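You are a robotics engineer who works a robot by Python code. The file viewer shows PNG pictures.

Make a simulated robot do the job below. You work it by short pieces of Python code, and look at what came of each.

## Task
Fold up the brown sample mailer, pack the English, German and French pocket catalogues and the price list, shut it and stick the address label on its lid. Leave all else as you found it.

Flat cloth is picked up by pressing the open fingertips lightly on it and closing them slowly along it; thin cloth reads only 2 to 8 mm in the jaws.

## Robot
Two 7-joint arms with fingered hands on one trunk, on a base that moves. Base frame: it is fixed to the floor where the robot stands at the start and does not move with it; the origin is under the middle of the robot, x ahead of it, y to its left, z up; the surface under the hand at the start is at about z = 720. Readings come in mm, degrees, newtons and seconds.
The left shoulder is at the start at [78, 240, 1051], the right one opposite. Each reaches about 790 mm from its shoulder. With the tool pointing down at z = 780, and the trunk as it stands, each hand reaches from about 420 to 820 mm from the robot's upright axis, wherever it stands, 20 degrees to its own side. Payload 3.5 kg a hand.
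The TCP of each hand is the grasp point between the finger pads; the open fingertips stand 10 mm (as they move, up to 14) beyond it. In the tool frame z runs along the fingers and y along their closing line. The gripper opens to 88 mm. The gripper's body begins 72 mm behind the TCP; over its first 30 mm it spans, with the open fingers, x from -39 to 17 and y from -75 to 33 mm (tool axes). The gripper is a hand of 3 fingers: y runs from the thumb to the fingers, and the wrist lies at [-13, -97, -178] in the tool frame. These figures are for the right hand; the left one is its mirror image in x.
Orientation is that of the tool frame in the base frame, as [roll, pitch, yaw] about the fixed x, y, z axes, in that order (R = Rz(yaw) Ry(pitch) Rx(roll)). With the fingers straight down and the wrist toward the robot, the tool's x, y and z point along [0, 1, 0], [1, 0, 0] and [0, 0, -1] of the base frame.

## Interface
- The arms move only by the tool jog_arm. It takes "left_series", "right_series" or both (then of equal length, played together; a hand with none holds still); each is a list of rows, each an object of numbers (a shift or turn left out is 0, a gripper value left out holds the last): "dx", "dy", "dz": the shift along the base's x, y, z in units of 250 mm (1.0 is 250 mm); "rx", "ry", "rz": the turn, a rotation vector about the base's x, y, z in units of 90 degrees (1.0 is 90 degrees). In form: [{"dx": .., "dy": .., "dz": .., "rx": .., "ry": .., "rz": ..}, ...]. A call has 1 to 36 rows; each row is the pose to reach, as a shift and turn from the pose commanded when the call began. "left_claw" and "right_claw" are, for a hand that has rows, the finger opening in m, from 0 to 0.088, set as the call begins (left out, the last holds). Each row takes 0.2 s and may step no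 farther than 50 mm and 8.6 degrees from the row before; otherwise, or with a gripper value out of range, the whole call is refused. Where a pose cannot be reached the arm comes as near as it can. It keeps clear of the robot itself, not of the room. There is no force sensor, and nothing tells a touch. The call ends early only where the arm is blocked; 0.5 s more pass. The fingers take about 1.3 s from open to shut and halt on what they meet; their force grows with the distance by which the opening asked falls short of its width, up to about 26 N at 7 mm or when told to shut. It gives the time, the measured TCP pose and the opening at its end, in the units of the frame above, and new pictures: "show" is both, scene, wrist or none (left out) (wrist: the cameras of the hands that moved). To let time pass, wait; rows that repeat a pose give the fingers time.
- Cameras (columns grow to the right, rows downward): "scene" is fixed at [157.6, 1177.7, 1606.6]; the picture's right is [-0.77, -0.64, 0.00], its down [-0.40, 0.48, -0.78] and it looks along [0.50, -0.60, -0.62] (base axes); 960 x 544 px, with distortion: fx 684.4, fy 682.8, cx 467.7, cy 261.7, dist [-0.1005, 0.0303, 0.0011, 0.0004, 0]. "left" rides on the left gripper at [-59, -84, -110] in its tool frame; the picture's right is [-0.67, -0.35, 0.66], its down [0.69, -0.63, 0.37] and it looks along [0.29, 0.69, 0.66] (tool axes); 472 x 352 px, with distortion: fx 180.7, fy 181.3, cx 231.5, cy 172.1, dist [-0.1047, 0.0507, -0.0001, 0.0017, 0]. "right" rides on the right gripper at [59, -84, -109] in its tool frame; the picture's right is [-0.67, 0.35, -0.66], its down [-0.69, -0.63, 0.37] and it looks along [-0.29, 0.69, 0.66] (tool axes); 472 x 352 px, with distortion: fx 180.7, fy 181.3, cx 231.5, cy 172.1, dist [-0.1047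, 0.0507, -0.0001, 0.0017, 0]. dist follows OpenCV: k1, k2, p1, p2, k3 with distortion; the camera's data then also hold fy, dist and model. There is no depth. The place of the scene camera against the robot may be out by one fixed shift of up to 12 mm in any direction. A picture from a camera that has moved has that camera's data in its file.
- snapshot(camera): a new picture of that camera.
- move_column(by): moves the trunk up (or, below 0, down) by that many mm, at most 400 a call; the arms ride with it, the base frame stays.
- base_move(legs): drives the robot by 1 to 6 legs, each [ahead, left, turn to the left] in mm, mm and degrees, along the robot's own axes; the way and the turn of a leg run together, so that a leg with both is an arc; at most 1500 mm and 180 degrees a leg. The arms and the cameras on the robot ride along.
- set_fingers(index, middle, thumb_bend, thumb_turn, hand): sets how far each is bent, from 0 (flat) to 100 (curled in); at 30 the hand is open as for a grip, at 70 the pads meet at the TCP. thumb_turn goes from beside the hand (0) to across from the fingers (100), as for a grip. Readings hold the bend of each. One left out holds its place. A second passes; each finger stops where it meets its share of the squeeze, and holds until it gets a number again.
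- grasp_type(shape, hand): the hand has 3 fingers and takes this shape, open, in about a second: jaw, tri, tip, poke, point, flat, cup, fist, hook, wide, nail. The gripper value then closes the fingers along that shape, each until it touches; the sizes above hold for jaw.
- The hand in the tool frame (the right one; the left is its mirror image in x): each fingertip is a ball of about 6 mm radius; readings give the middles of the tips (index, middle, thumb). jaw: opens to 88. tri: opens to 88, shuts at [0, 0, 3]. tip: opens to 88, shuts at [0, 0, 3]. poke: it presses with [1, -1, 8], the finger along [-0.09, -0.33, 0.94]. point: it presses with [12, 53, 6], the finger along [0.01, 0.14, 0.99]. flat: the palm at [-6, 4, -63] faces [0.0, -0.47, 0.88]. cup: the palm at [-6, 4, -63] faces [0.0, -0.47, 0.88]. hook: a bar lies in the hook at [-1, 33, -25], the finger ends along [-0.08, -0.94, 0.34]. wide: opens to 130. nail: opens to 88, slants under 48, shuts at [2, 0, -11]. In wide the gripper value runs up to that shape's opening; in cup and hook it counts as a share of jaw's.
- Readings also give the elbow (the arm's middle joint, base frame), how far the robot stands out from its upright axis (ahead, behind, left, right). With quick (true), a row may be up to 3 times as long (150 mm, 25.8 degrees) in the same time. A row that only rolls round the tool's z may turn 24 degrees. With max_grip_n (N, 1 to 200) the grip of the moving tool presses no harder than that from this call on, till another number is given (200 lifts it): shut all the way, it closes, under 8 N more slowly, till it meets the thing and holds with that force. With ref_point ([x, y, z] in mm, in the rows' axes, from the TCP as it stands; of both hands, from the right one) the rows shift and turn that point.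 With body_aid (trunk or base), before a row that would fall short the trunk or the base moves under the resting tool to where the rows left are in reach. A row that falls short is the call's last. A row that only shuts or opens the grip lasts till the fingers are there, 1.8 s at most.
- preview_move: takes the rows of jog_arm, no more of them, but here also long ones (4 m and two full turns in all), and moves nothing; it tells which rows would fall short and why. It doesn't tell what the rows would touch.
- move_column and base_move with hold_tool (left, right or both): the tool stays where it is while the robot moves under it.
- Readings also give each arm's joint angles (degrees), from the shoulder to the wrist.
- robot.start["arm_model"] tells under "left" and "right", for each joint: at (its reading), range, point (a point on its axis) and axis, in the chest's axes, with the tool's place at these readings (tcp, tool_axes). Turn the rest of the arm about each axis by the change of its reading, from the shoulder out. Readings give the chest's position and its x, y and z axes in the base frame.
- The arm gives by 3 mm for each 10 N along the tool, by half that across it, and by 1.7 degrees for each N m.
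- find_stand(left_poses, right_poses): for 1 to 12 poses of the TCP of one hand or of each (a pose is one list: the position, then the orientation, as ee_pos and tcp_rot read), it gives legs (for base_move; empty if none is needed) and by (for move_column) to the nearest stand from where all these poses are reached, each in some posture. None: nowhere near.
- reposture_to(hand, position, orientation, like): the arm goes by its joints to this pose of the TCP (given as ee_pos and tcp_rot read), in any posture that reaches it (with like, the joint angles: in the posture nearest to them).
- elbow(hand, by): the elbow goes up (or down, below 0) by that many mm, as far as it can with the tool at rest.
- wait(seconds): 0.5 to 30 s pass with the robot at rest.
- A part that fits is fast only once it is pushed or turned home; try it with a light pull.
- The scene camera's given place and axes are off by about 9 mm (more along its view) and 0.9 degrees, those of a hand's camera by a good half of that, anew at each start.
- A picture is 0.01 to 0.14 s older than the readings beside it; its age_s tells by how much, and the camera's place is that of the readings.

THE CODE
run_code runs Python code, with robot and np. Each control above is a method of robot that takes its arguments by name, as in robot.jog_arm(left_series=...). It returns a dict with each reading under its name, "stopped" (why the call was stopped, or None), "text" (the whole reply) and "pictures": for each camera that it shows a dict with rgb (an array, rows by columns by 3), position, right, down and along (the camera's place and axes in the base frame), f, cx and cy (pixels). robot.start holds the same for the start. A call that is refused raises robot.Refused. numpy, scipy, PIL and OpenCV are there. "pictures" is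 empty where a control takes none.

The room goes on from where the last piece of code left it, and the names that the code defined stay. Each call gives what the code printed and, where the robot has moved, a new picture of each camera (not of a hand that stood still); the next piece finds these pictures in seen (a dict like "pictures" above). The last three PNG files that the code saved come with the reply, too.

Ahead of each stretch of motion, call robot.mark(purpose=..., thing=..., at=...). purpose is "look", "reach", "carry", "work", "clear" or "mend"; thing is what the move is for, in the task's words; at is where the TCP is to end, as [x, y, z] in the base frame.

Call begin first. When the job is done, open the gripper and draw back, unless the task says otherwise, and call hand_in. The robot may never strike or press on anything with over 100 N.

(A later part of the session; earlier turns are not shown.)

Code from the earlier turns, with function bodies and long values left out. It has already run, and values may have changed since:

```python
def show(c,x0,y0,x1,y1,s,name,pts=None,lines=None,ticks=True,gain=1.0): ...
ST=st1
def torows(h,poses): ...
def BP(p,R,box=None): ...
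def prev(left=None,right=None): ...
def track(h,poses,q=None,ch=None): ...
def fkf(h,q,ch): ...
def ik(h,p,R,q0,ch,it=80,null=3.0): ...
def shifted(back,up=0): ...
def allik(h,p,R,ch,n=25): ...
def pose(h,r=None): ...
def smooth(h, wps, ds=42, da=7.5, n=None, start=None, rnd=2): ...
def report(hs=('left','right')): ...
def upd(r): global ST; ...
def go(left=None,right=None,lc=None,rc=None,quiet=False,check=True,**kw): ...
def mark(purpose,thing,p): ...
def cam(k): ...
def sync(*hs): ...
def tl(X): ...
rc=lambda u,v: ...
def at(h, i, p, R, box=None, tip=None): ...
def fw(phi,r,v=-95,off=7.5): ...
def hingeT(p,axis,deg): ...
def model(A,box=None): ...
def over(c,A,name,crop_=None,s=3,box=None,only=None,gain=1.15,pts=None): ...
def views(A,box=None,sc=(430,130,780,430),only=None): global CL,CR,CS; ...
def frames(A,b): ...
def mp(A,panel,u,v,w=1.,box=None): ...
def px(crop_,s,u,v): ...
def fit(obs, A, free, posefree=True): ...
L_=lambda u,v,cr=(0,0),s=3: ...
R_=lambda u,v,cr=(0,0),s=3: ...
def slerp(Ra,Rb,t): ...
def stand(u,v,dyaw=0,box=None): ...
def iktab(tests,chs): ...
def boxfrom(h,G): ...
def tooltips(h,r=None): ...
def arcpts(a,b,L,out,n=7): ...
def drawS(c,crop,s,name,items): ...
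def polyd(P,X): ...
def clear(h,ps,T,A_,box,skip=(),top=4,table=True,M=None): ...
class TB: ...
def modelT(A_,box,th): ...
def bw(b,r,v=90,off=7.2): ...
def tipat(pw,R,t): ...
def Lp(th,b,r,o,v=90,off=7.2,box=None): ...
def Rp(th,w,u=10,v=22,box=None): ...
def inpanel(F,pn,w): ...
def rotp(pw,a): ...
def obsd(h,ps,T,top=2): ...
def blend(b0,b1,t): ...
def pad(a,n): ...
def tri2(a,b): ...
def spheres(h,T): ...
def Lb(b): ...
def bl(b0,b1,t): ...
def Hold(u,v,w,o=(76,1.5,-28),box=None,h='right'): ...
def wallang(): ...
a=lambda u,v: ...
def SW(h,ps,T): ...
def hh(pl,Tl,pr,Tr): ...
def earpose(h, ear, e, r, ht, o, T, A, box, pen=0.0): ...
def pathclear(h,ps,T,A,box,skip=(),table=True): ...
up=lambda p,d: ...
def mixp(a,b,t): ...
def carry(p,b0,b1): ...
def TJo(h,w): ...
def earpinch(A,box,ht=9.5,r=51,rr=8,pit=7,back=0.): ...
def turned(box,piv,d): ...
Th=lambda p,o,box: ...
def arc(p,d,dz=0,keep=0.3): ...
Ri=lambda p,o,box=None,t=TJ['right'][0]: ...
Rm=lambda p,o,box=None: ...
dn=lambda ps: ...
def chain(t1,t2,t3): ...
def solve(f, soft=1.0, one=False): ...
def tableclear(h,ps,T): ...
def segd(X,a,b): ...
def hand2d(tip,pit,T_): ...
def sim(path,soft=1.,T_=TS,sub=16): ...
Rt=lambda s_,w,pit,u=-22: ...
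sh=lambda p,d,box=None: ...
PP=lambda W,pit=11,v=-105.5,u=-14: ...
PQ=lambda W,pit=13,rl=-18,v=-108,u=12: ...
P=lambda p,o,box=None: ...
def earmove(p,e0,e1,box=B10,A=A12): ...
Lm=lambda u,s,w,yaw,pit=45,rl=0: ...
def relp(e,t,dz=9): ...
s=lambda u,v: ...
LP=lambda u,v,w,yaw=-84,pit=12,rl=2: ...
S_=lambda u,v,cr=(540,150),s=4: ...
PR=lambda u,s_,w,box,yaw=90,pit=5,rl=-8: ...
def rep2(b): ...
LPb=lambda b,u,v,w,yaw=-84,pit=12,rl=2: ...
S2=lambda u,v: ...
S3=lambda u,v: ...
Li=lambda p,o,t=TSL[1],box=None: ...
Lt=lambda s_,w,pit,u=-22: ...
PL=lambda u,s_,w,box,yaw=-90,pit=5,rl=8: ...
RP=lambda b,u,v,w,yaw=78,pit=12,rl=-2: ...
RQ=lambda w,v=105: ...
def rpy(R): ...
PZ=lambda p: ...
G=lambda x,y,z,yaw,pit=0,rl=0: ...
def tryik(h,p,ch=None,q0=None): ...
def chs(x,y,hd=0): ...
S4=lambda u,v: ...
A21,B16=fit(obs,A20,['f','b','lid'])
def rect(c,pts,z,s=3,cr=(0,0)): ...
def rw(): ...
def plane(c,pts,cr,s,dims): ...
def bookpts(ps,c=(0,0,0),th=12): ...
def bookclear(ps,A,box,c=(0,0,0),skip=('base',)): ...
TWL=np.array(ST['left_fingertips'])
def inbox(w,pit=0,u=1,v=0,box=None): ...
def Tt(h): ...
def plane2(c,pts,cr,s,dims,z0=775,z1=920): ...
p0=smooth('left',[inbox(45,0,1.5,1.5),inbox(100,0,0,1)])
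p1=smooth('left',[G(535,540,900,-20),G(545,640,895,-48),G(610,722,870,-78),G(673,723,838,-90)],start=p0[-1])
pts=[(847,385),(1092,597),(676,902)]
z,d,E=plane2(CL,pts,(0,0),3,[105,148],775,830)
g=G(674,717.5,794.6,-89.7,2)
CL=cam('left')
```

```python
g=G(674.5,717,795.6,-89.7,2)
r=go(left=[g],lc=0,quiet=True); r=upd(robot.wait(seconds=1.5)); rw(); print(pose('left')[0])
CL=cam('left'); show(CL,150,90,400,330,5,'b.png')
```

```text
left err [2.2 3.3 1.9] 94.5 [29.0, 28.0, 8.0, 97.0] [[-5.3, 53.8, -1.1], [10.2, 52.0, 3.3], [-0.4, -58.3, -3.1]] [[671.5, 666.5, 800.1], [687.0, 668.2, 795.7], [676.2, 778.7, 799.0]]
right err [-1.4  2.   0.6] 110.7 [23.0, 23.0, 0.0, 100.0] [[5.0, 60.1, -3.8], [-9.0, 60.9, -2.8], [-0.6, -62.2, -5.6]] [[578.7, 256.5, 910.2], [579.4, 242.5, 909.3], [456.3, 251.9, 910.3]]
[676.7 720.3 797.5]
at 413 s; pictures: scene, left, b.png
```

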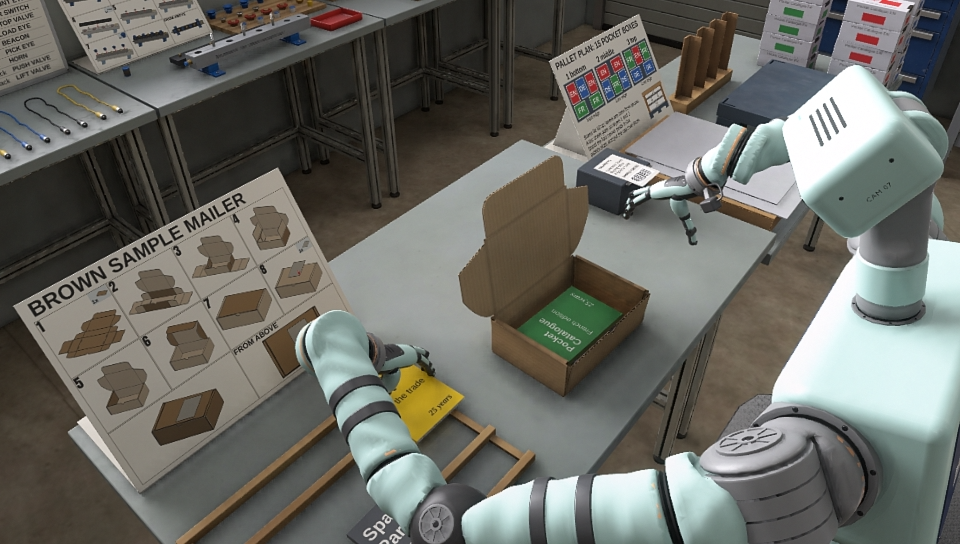

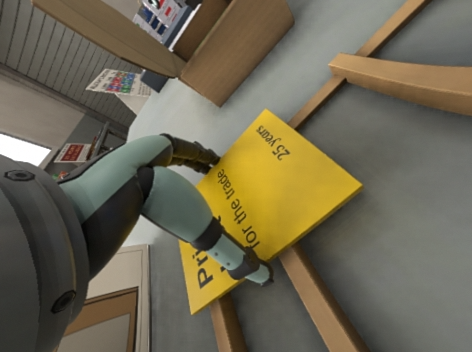

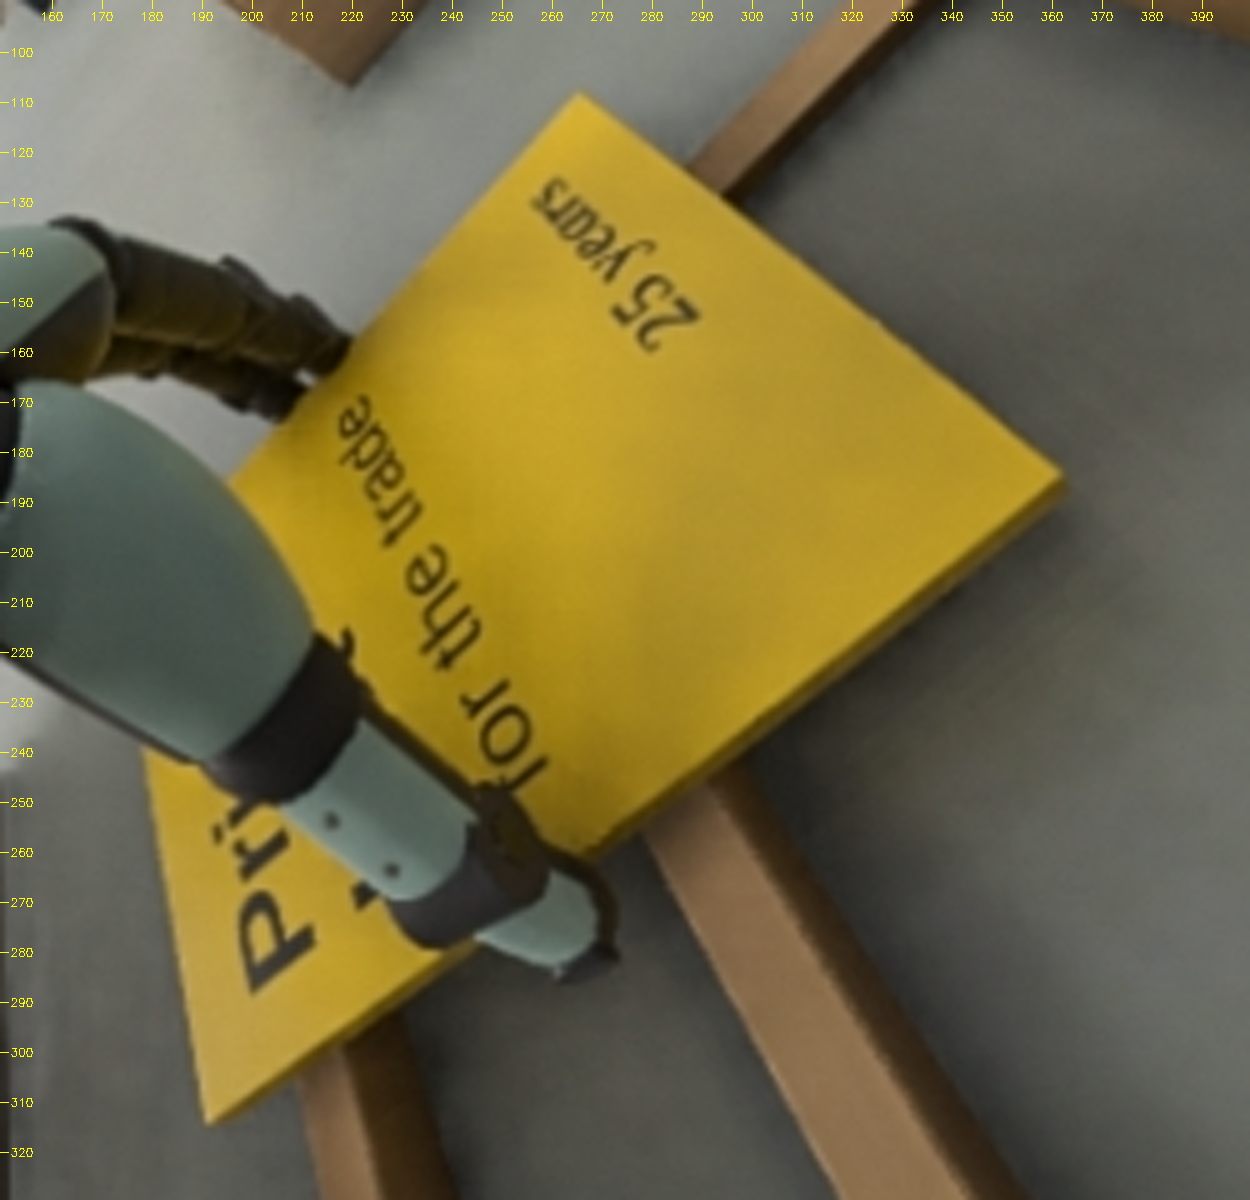

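```python
mark('carry','price list',inbox(40))
r=go(left=[G(674.5,717,799,-89.7,2),G(674.5,717,806,-89.7,2),G(674,717,816,-89.7,2)],quiet=True); rw(); print(pose('left')[0])
CL=cam('left'); show(CL,150,90,400,330,5,'b.png')
```

```text
left err [ 0.6  2.  -0.2] 23.5 [71.0, 64.0, 82.0, 100.0] [[-5.5, 6.8, -0.2], [9.3, 14.1, 0.9], [-0.7, -3.7, -1.9]] [[669.1, 712.2, 816.2], [684.0, 704.9, 815.4], [673.9, 722.8, 817.6]]
right err [-1.3  2.2  0.8] 110.7 [23.0, 23.0, 0.0, 100.0] [[5.0, 60.1, -3.8], [-9.0, 60.9, -2.8], [-0.6, -62.2, -5.6]] [[578.8, 256.7, 910.4], [579.5, 242.7, 909.5], [456.4, 252.1, 910.5]]
[674.6 719.  815.8]
at 414 s; pictures: scene, left, b.png
```

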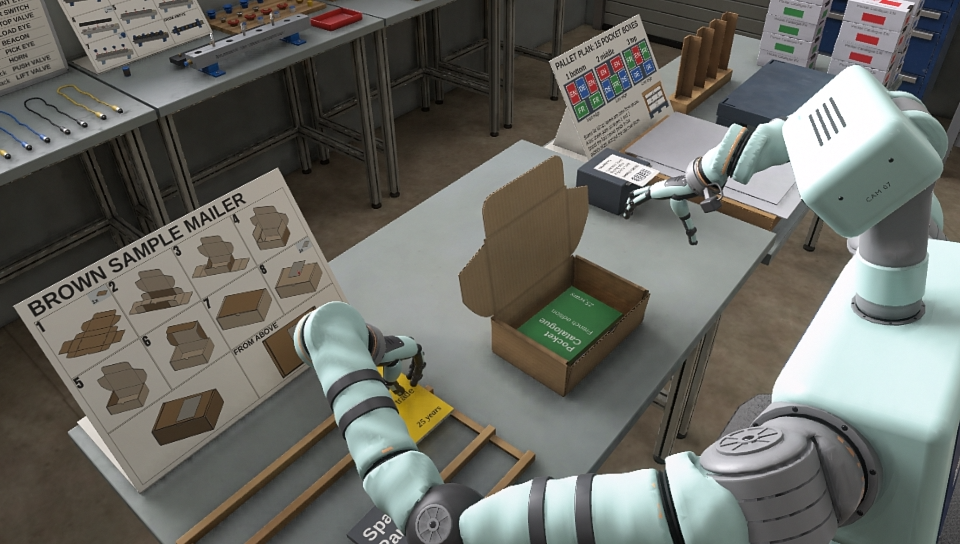

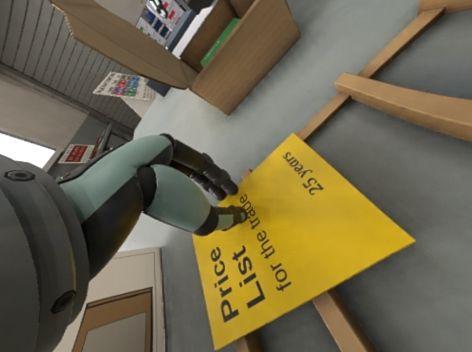

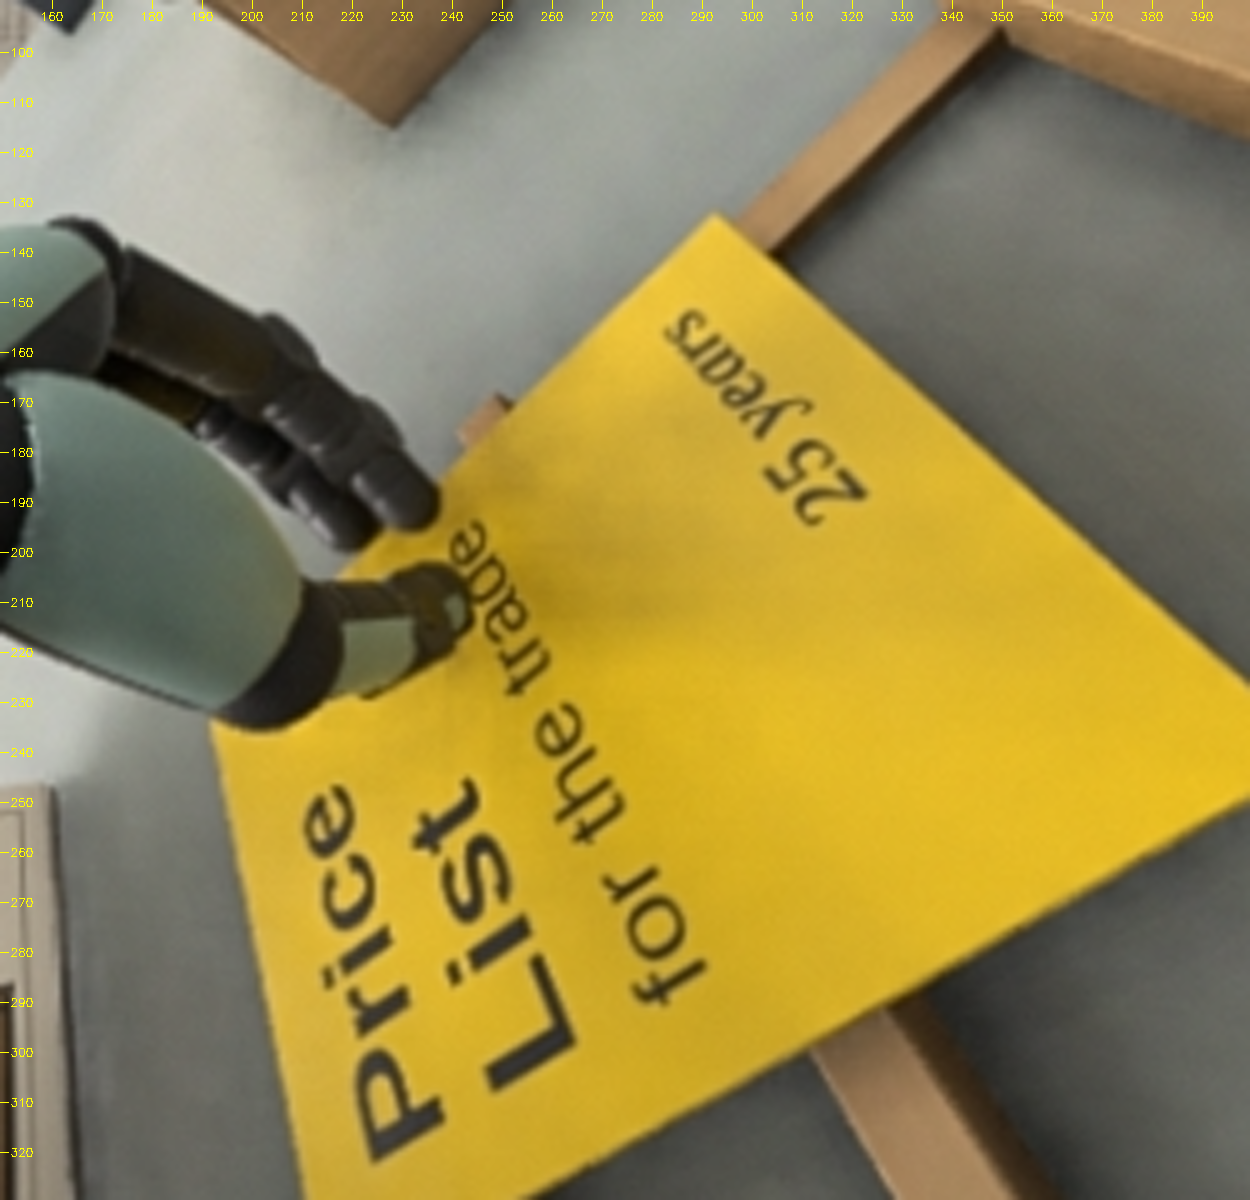

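```python
CS,CL=cam('scene'),cam('left'); show(CL,0,0,472,352,3,'b.png'); show(CS,320,300,520,470,6,'a.png'); rw()
```

```text
left err [ 0.6  2.  -0.2] 23.5 [71.0, 64.0, 82.0, 100.0] [[-5.5, 6.8, -0.2], [9.3, 14.1, 0.9], [-0.7, -3.7, -1.9]] [[669.1, 712.2, 816.2], [684.0, 704.9, 815.4], [673.9, 722.8, 817.6]]
right err [-1.3  2.2  0.8] 110.7 [23.0, 23.0, 0.0, 100.0] [[5.0, 60.1, -3.8], [-9.0, 60.9, -2.8], [-0.6, -62.2, -5.6]] [[578.8, 256.7, 910.4], [579.5, 242.7, 909.5], [456.4, 252.1, 910.5]]
at 415 s; pictures: b.png, a.png
```

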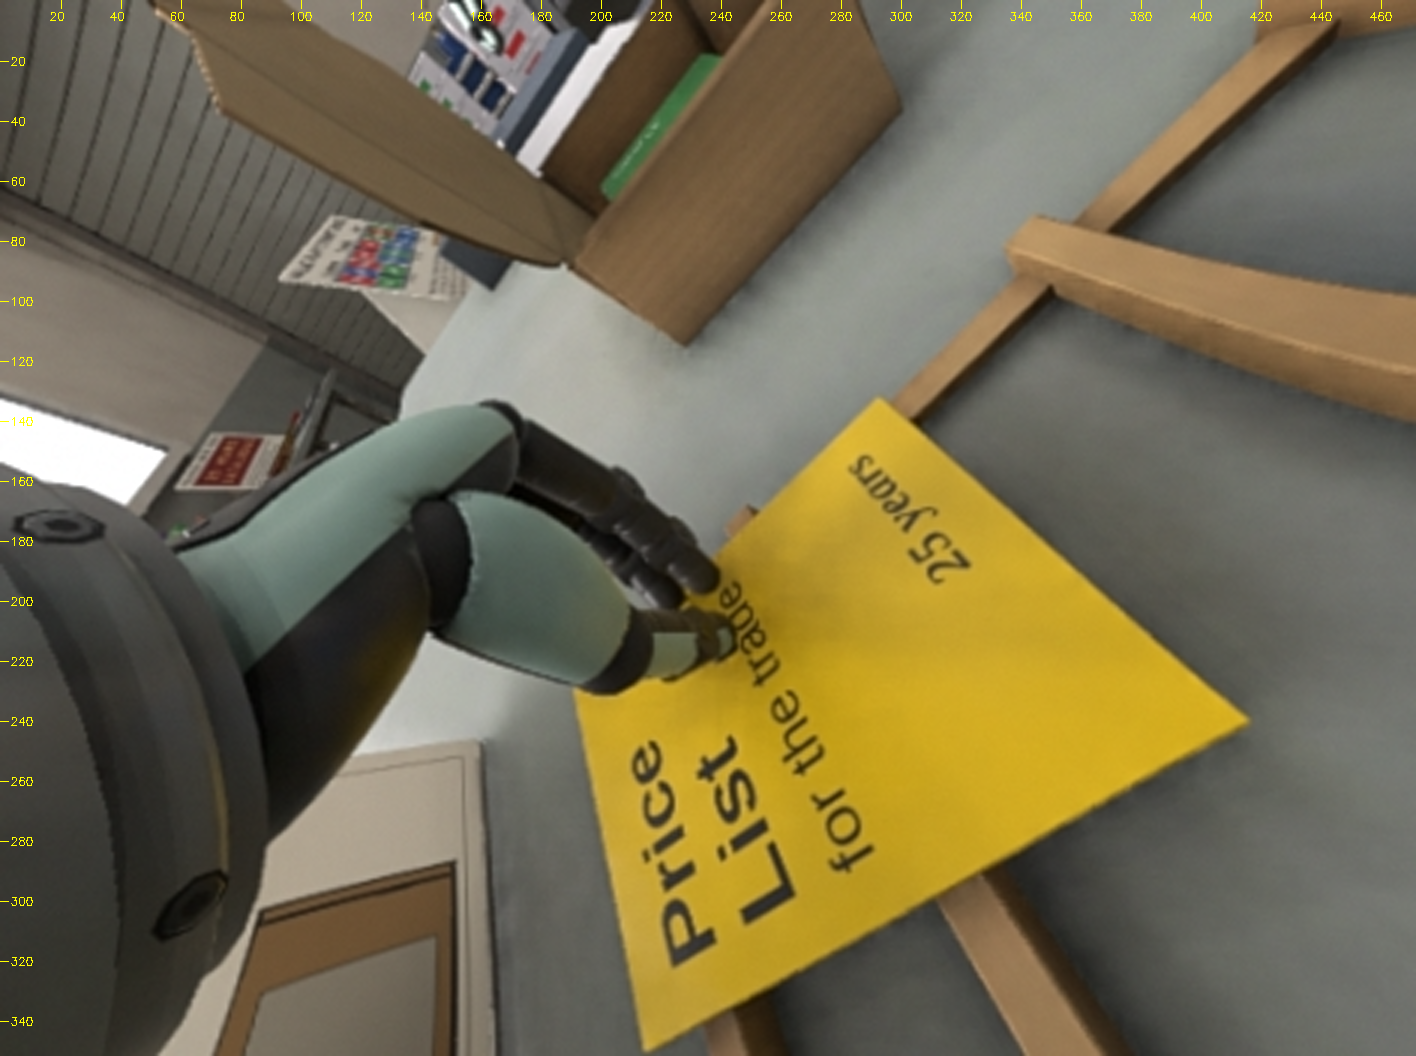

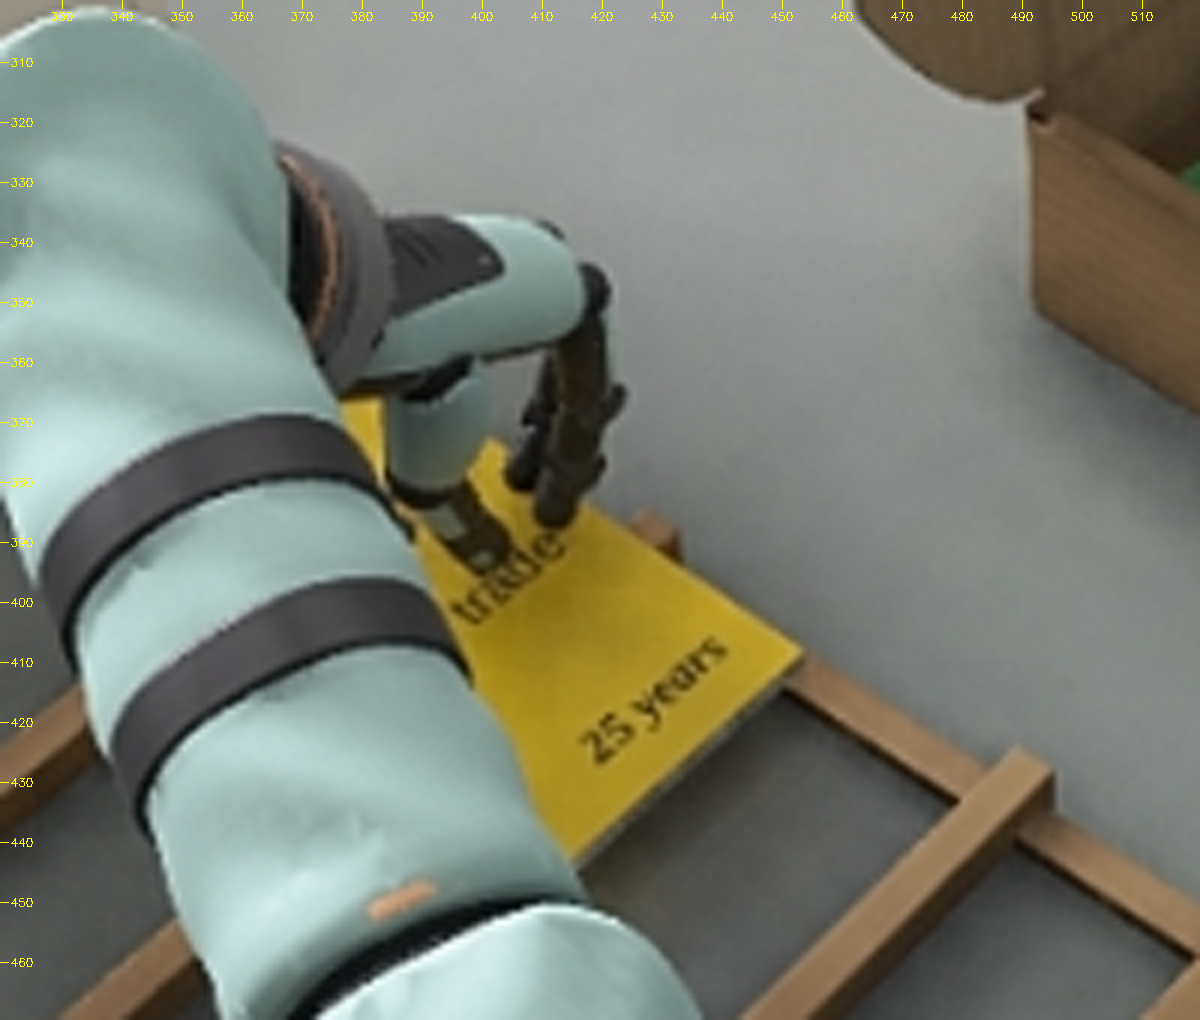

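```python
pts=[(878,397),(1251,719),(646,1052)]
z,d,E=plane2(CL,pts,(0,0),3,[105,148],775,830);print(z,d,E.round(1))
for zz in (799,800,801): print(zz,rect(CL,pts,zz).round(1)[:,:2].tolist())
for zz in (786,788,789,790): print('cross',zz,rect(CL,[(892,403),(918,422),(1022,275),(1052,292),(1080,215),(1110,232)],zz).round(1)[:,:2].tolist())
print('scene cross', [rect(CS,[(808,662),(985,768),(960,795),(1025,832),(1190,950)],zz,6,(320,300)).round(1)[:,:2].tolist() for zz in (789,)])
print('rail end',rect(CL,[(727,524),(748,505)],795).round(1)[:,:2].tolist())
```

```text
801.75 [104.7 148.2] [[597.  696.7 801.8]
 [597.6 801.4 801.8]
 [745.7 799.5 801.8]]
799 [[596.7, 694.1], [597.3, 801.2], [748.8, 799.2]]
800 [[596.8, 695.0], [597.4, 801.3], [747.7, 799.3]]
801 [[596.9, 696.0], [597.5, 801.3], [746.6, 799.4]]
cross 786 [[594.0, 688.1], [593.4, 700.9], [542.1, 687.9], [543.2, 700.4], [520.8, 687.0], [523.1, 699.0]]
cross 788 [[594.2, 689.9], [593.6, 702.5], [543.1, 689.7], [544.2, 702.0], [522.1, 688.8], [524.3, 700.7]]
cross 789 [[594.3, 690.8], [593.8, 703.3], [543.6, 690.6], [544.7, 702.8], [522.7, 689.6], [525.0, 701.5]]
cross 790 [[594.5, 691.7], [593.9, 704.1], [544.1, 691.5], [545.1, 703.5], [523.3, 690.5], [525.6, 702.3]]
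scene cross [[[600.3, 691.3], [546.2, 688.9], [545.8, 698.9], [527.0, 697.6], [476.8, 699.7]]]
rail end [[660.0, 683.1], [649.9, 683.7]]
at 415 s; pictures: none, as the robot has not moved
```

```python
g=G(674.5,743.2,795.6,-90.6,4)
mark('mend','price list',g)
ps=smooth('left',[G(674.5,743.2,816,-90.6,4)],n=8)
r=go(left=ps,lc=120,quiet=True); rw()
if ST['left_gripper' if 'left_gripper' in ST else list(ST)[0]] is None: pass
T=Tt('left'); print(T.round(1))
if T[0,1]>62 and T[2,1]<-64:
    r=go(left=smooth('left',[g],ds=14),quiet=True); rw(); print(pose('left')[0])
CL=cam('left'); show(CL,150,90,400,330,5,'b.png')
```

```text
left err [ 1.   1.  -1.8] 121.2 [18.0, 19.0, 0.0, 100.0] [[-5.0, 65.2, -8.5], [8.9, 66.5, -7.4], [1.2, -65.6, -9.1]] [[669.4, 679.8, 826.8], [683.3, 678.2, 826.0], [677.7, 810.2, 819.1]]
right err [-1.3  2.2  0.7] 110.7 [23.0, 23.0, 0.0, 100.0] [[5.0, 60.1, -3.8], [-9.0, 60.9, -2.8], [-0.6, -62.2, -5.6]] [[578.8, 256.7, 910.3], [579.5, 242.7, 909.4], [456.4, 252.1, 910.4]]
[[ -5.   65.2  -8.5]
 [  8.9  66.5  -7.4]
 [  1.2 -65.6  -9.1]]
left err [ 0.9  2.5 -1.6] 120.7 [18.0, 19.0, 0.0, 100.0] [[-5.0, 65.2, -8.5], [8.9, 66.5, -7.4], [0.0, -67.2, -8.9]] [[669.3, 681.3, 806.6], [683.2, 679.7, 805.8], [676.4, 813.3, 798.5]]
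right err [-1.2  2.1  0.7] 110.7 [23.0, 23.0, 0.0, 100.0] [[5.0, 60.1, -3.8], [-9.0, 60.9, -2.8], [-0.6, -62.2, -5.6]] [[578.9, 256.6, 910.3], [579.6, 242.6, 909.4], [456.5, 252.0, 910.4]]
[675.4 745.7 794. ]
at 418 s; pictures: scene, left, b.png
```

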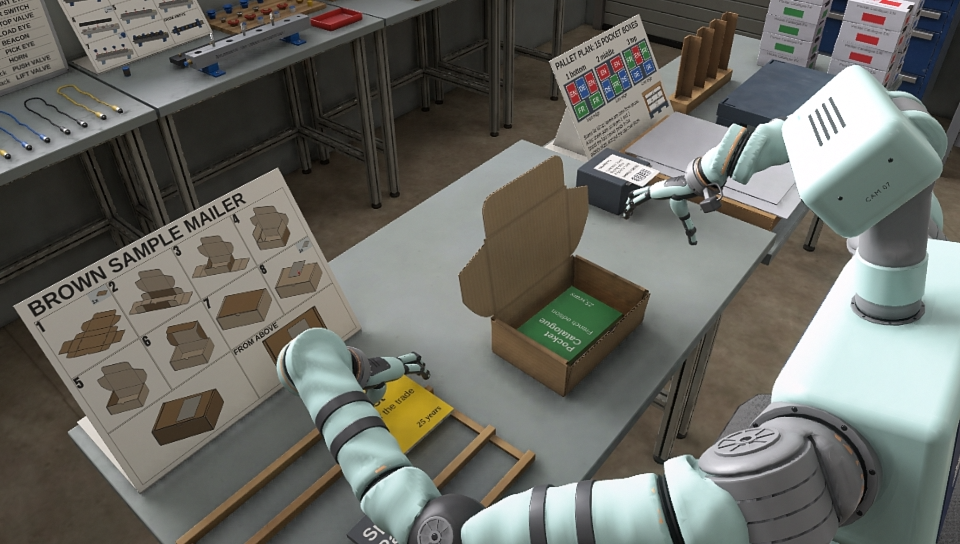

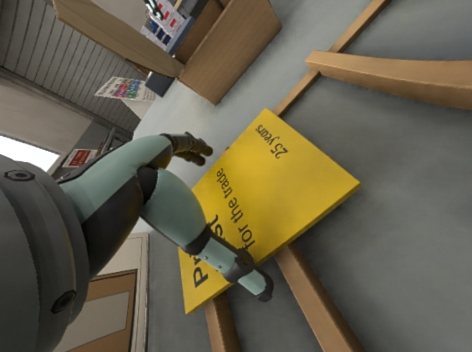

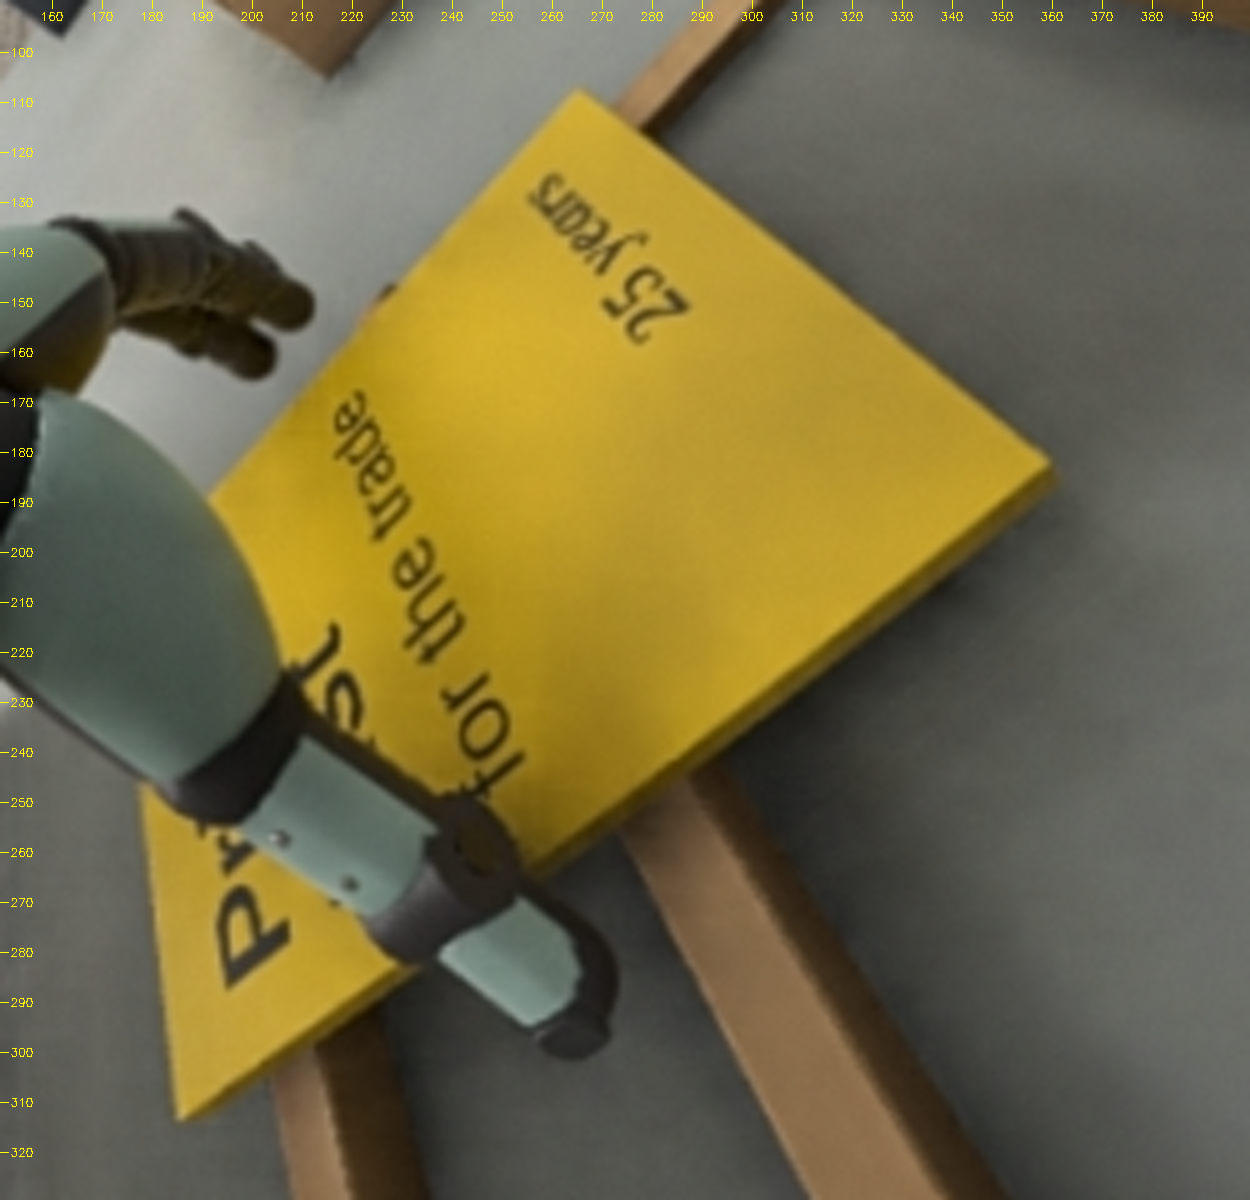

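```python
r=go(left=[g],lc=0,quiet=True,max_grip_n=9); rw(); print(pose('left')[0])
r=upd(robot.wait(seconds=0.8)); rw(); print(pose('left')[0])
CL=cam('left'); show(CL,150,90,400,330,5,'b.png')
```

```text
left err [ 1.5  3.3 -0.1] 101.7 [28.0, 29.0, 0.0, 100.0] [[-5.6, 52.0, 1.3], [8.8, 52.0, 2.8], [-0.9, -63.1, -5.9]] [[669.6, 694.6, 797.4], [684.0, 694.3, 796.1], [676.1, 809.9, 797.4]]
right err [-1.4  1.9  0.6] 110.7 [23.0, 23.0, 0.0, 100.0] [[5.0, 60.1, -3.8], [-9.0, 60.9, -2.8], [-0.6, -62.2, -5.6]] [[578.7, 256.4, 910.2], [579.4, 242.4, 909.3], [456.3, 251.8, 910.3]]
[676.  746.5 795.5]
left err [1.4 3.8 0.3] 99.7 [27.0, 29.0, 0.0, 100.0] [[-4.8, 52.8, 1.5], [8.8, 52.0, 2.8], [-0.6, -60.5, -5.8]] [[670.2, 694.3, 797.6], [683.8, 694.8, 796.4], [676.3, 807.7, 798.0]]
right err [-1.5  2.1  0.7] 110.7 [23.0, 23.0, 0.0, 100.0] [[5.0, 60.1, -3.8], [-9.0, 60.9, -2.8], [-0.6, -62.2, -5.6]] [[578.6, 256.6, 910.3], [579.3, 242.6, 909.4], [456.2, 252.0, 910.4]]
[675.9 747.  795.9]
at 420 s; pictures: scene, left, b.png
```

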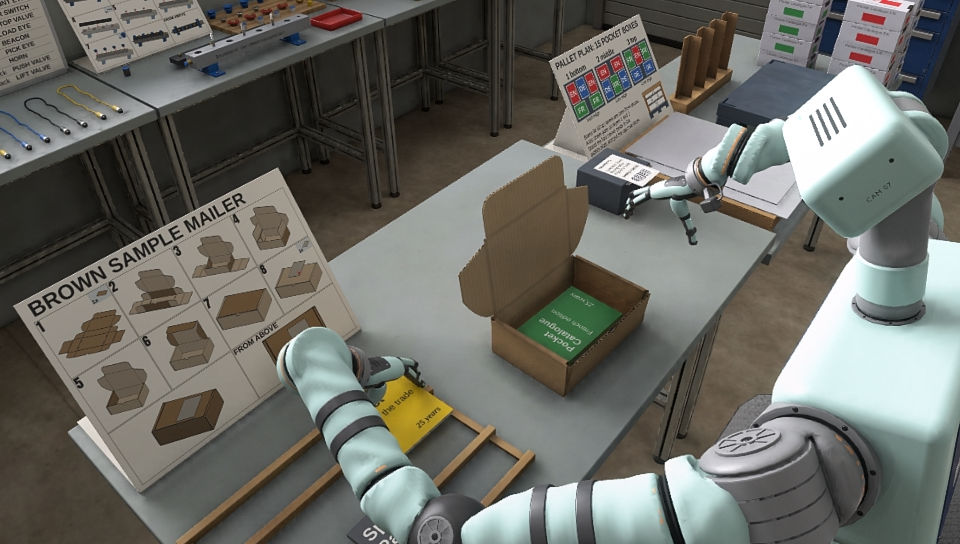

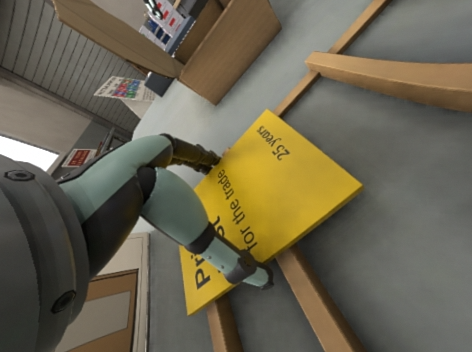

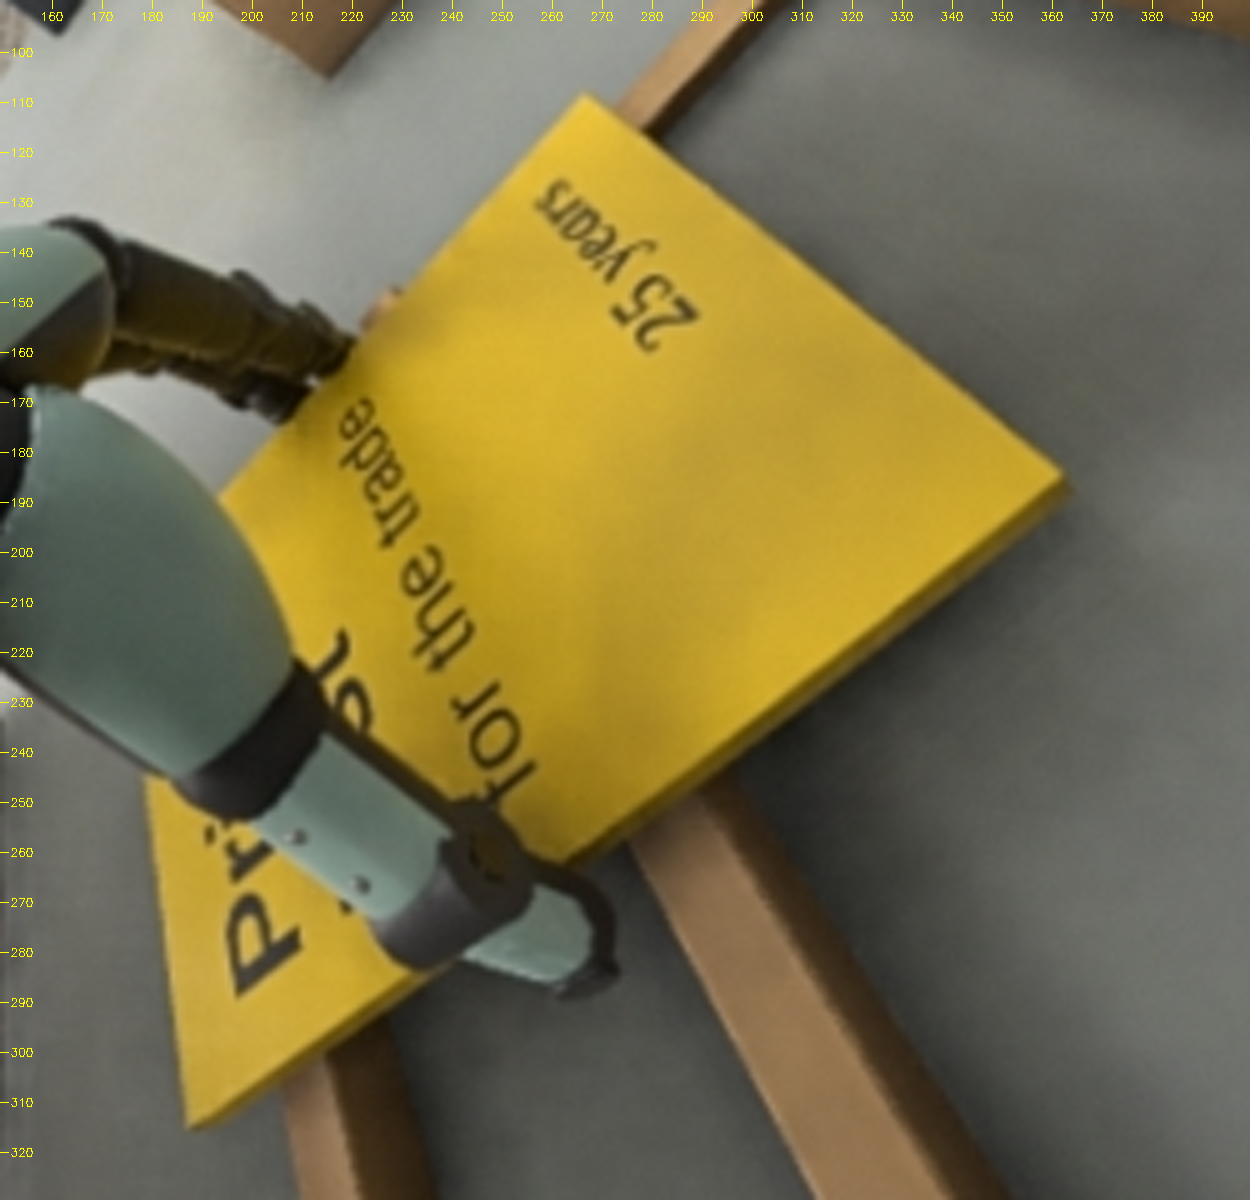

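```python
r=go(left=[up(g,2),up(g,7),up(g,15)],quiet=True); rw(); print(pose('left')[0])
CL=cam('left'); show(CL,150,90,400,330,5,'b.png')
```

```text
left err [ 1.2  2.5 -0.3] 100.7 [28.0, 29.0, 0.0, 100.0] [[-6.1, 52.1, 0.7], [8.8, 52.0, 2.8], [0.5, -61.5, -4.4]] [[668.8, 693.8, 812.9], [683.7, 693.5, 811.0], [677.2, 807.3, 810.7]]
right err [-1.4  2.1  0.8] 110.7 [23.0, 23.0, 0.0, 100.0] [[5.0, 60.1, -3.8], [-9.0, 60.9, -2.8], [-0.6, -62.2, -5.6]] [[578.7, 256.6, 910.4], [579.4, 242.6, 909.5], [456.3, 252.0, 910.5]]
[675.7 745.7 810.3]
at 421 s; pictures: scene, left, b.png
```

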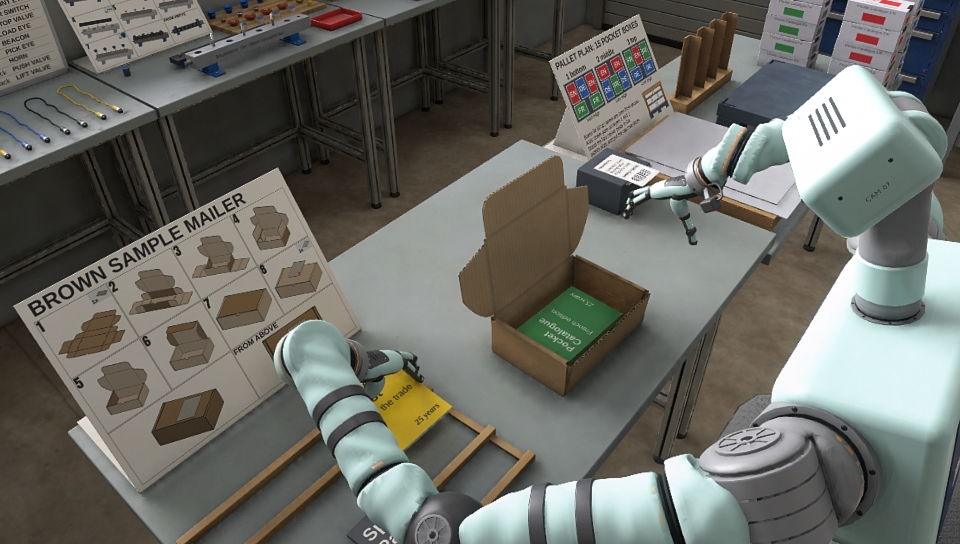

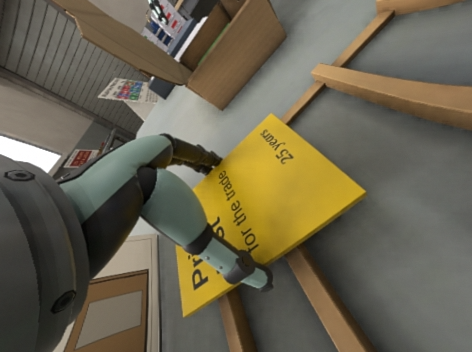

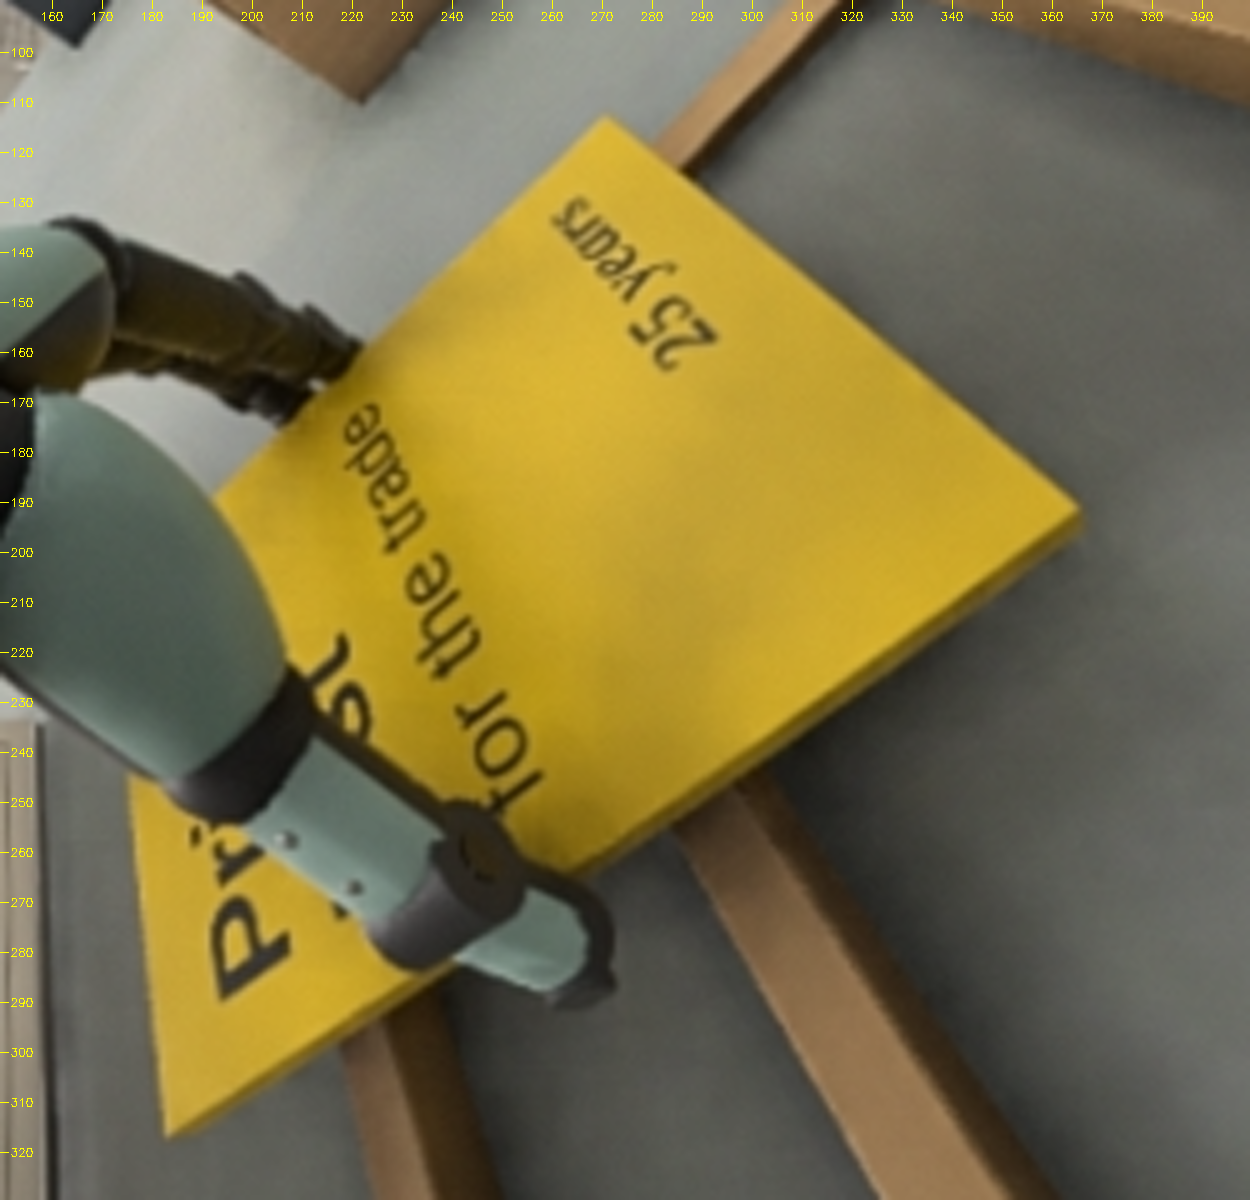

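```python
mark('carry','price list',inbox(40))
p1=smooth('left',[G(668,745,845,-88,4),G(540,705,892,-55,4),G(518,570,897,-22,4),inbox(110,4,0,2),inbox(92,4,3,3)])
Tl=Tt('left')
m=min(bookclear(p,A21,B16,(-4,-4.4,-2)) for p in p1)
print(pathclear('left',p1,Tl,A21,B16,skip=('base',),table=False),m)
assert m[0]>10
r=go(left=p1,quiet=True); rw()
print(B16.L(pose('left')[0]))
CL=cam('left'); over(CL,A21,'b.png',None,3,B16,None)
```

```text
((17.4, 'lid', 'mid6'), 13) (26.8, 'lid')
left err [-1.1  1.9 -0.4] 101.3 [30.0, 29.0, 0.0, 100.0] [[-5.5, 51.2, 1.0], [8.6, 50.7, 2.8], [-0.1, -62.1, -7.0]] [[611.3, 447.6, 876.9], [611.7, 461.7, 875.2], [498.2, 459.4, 877.5]]
right err [-1.3  1.9  0.6] 110.7 [23.0, 23.0, 0.0, 100.0] [[5.0, 60.1, -3.8], [-9.0, 60.9, -2.8], [-0.6, -62.2, -5.6]] [[578.8, 256.4, 910.2], [579.5, 242.4, 909.3], [456.4, 251.8, 910.3]]
[ 1.77353166  4.81193915 91.6       ]
at 425 s; pictures: scene, left, b.png
```

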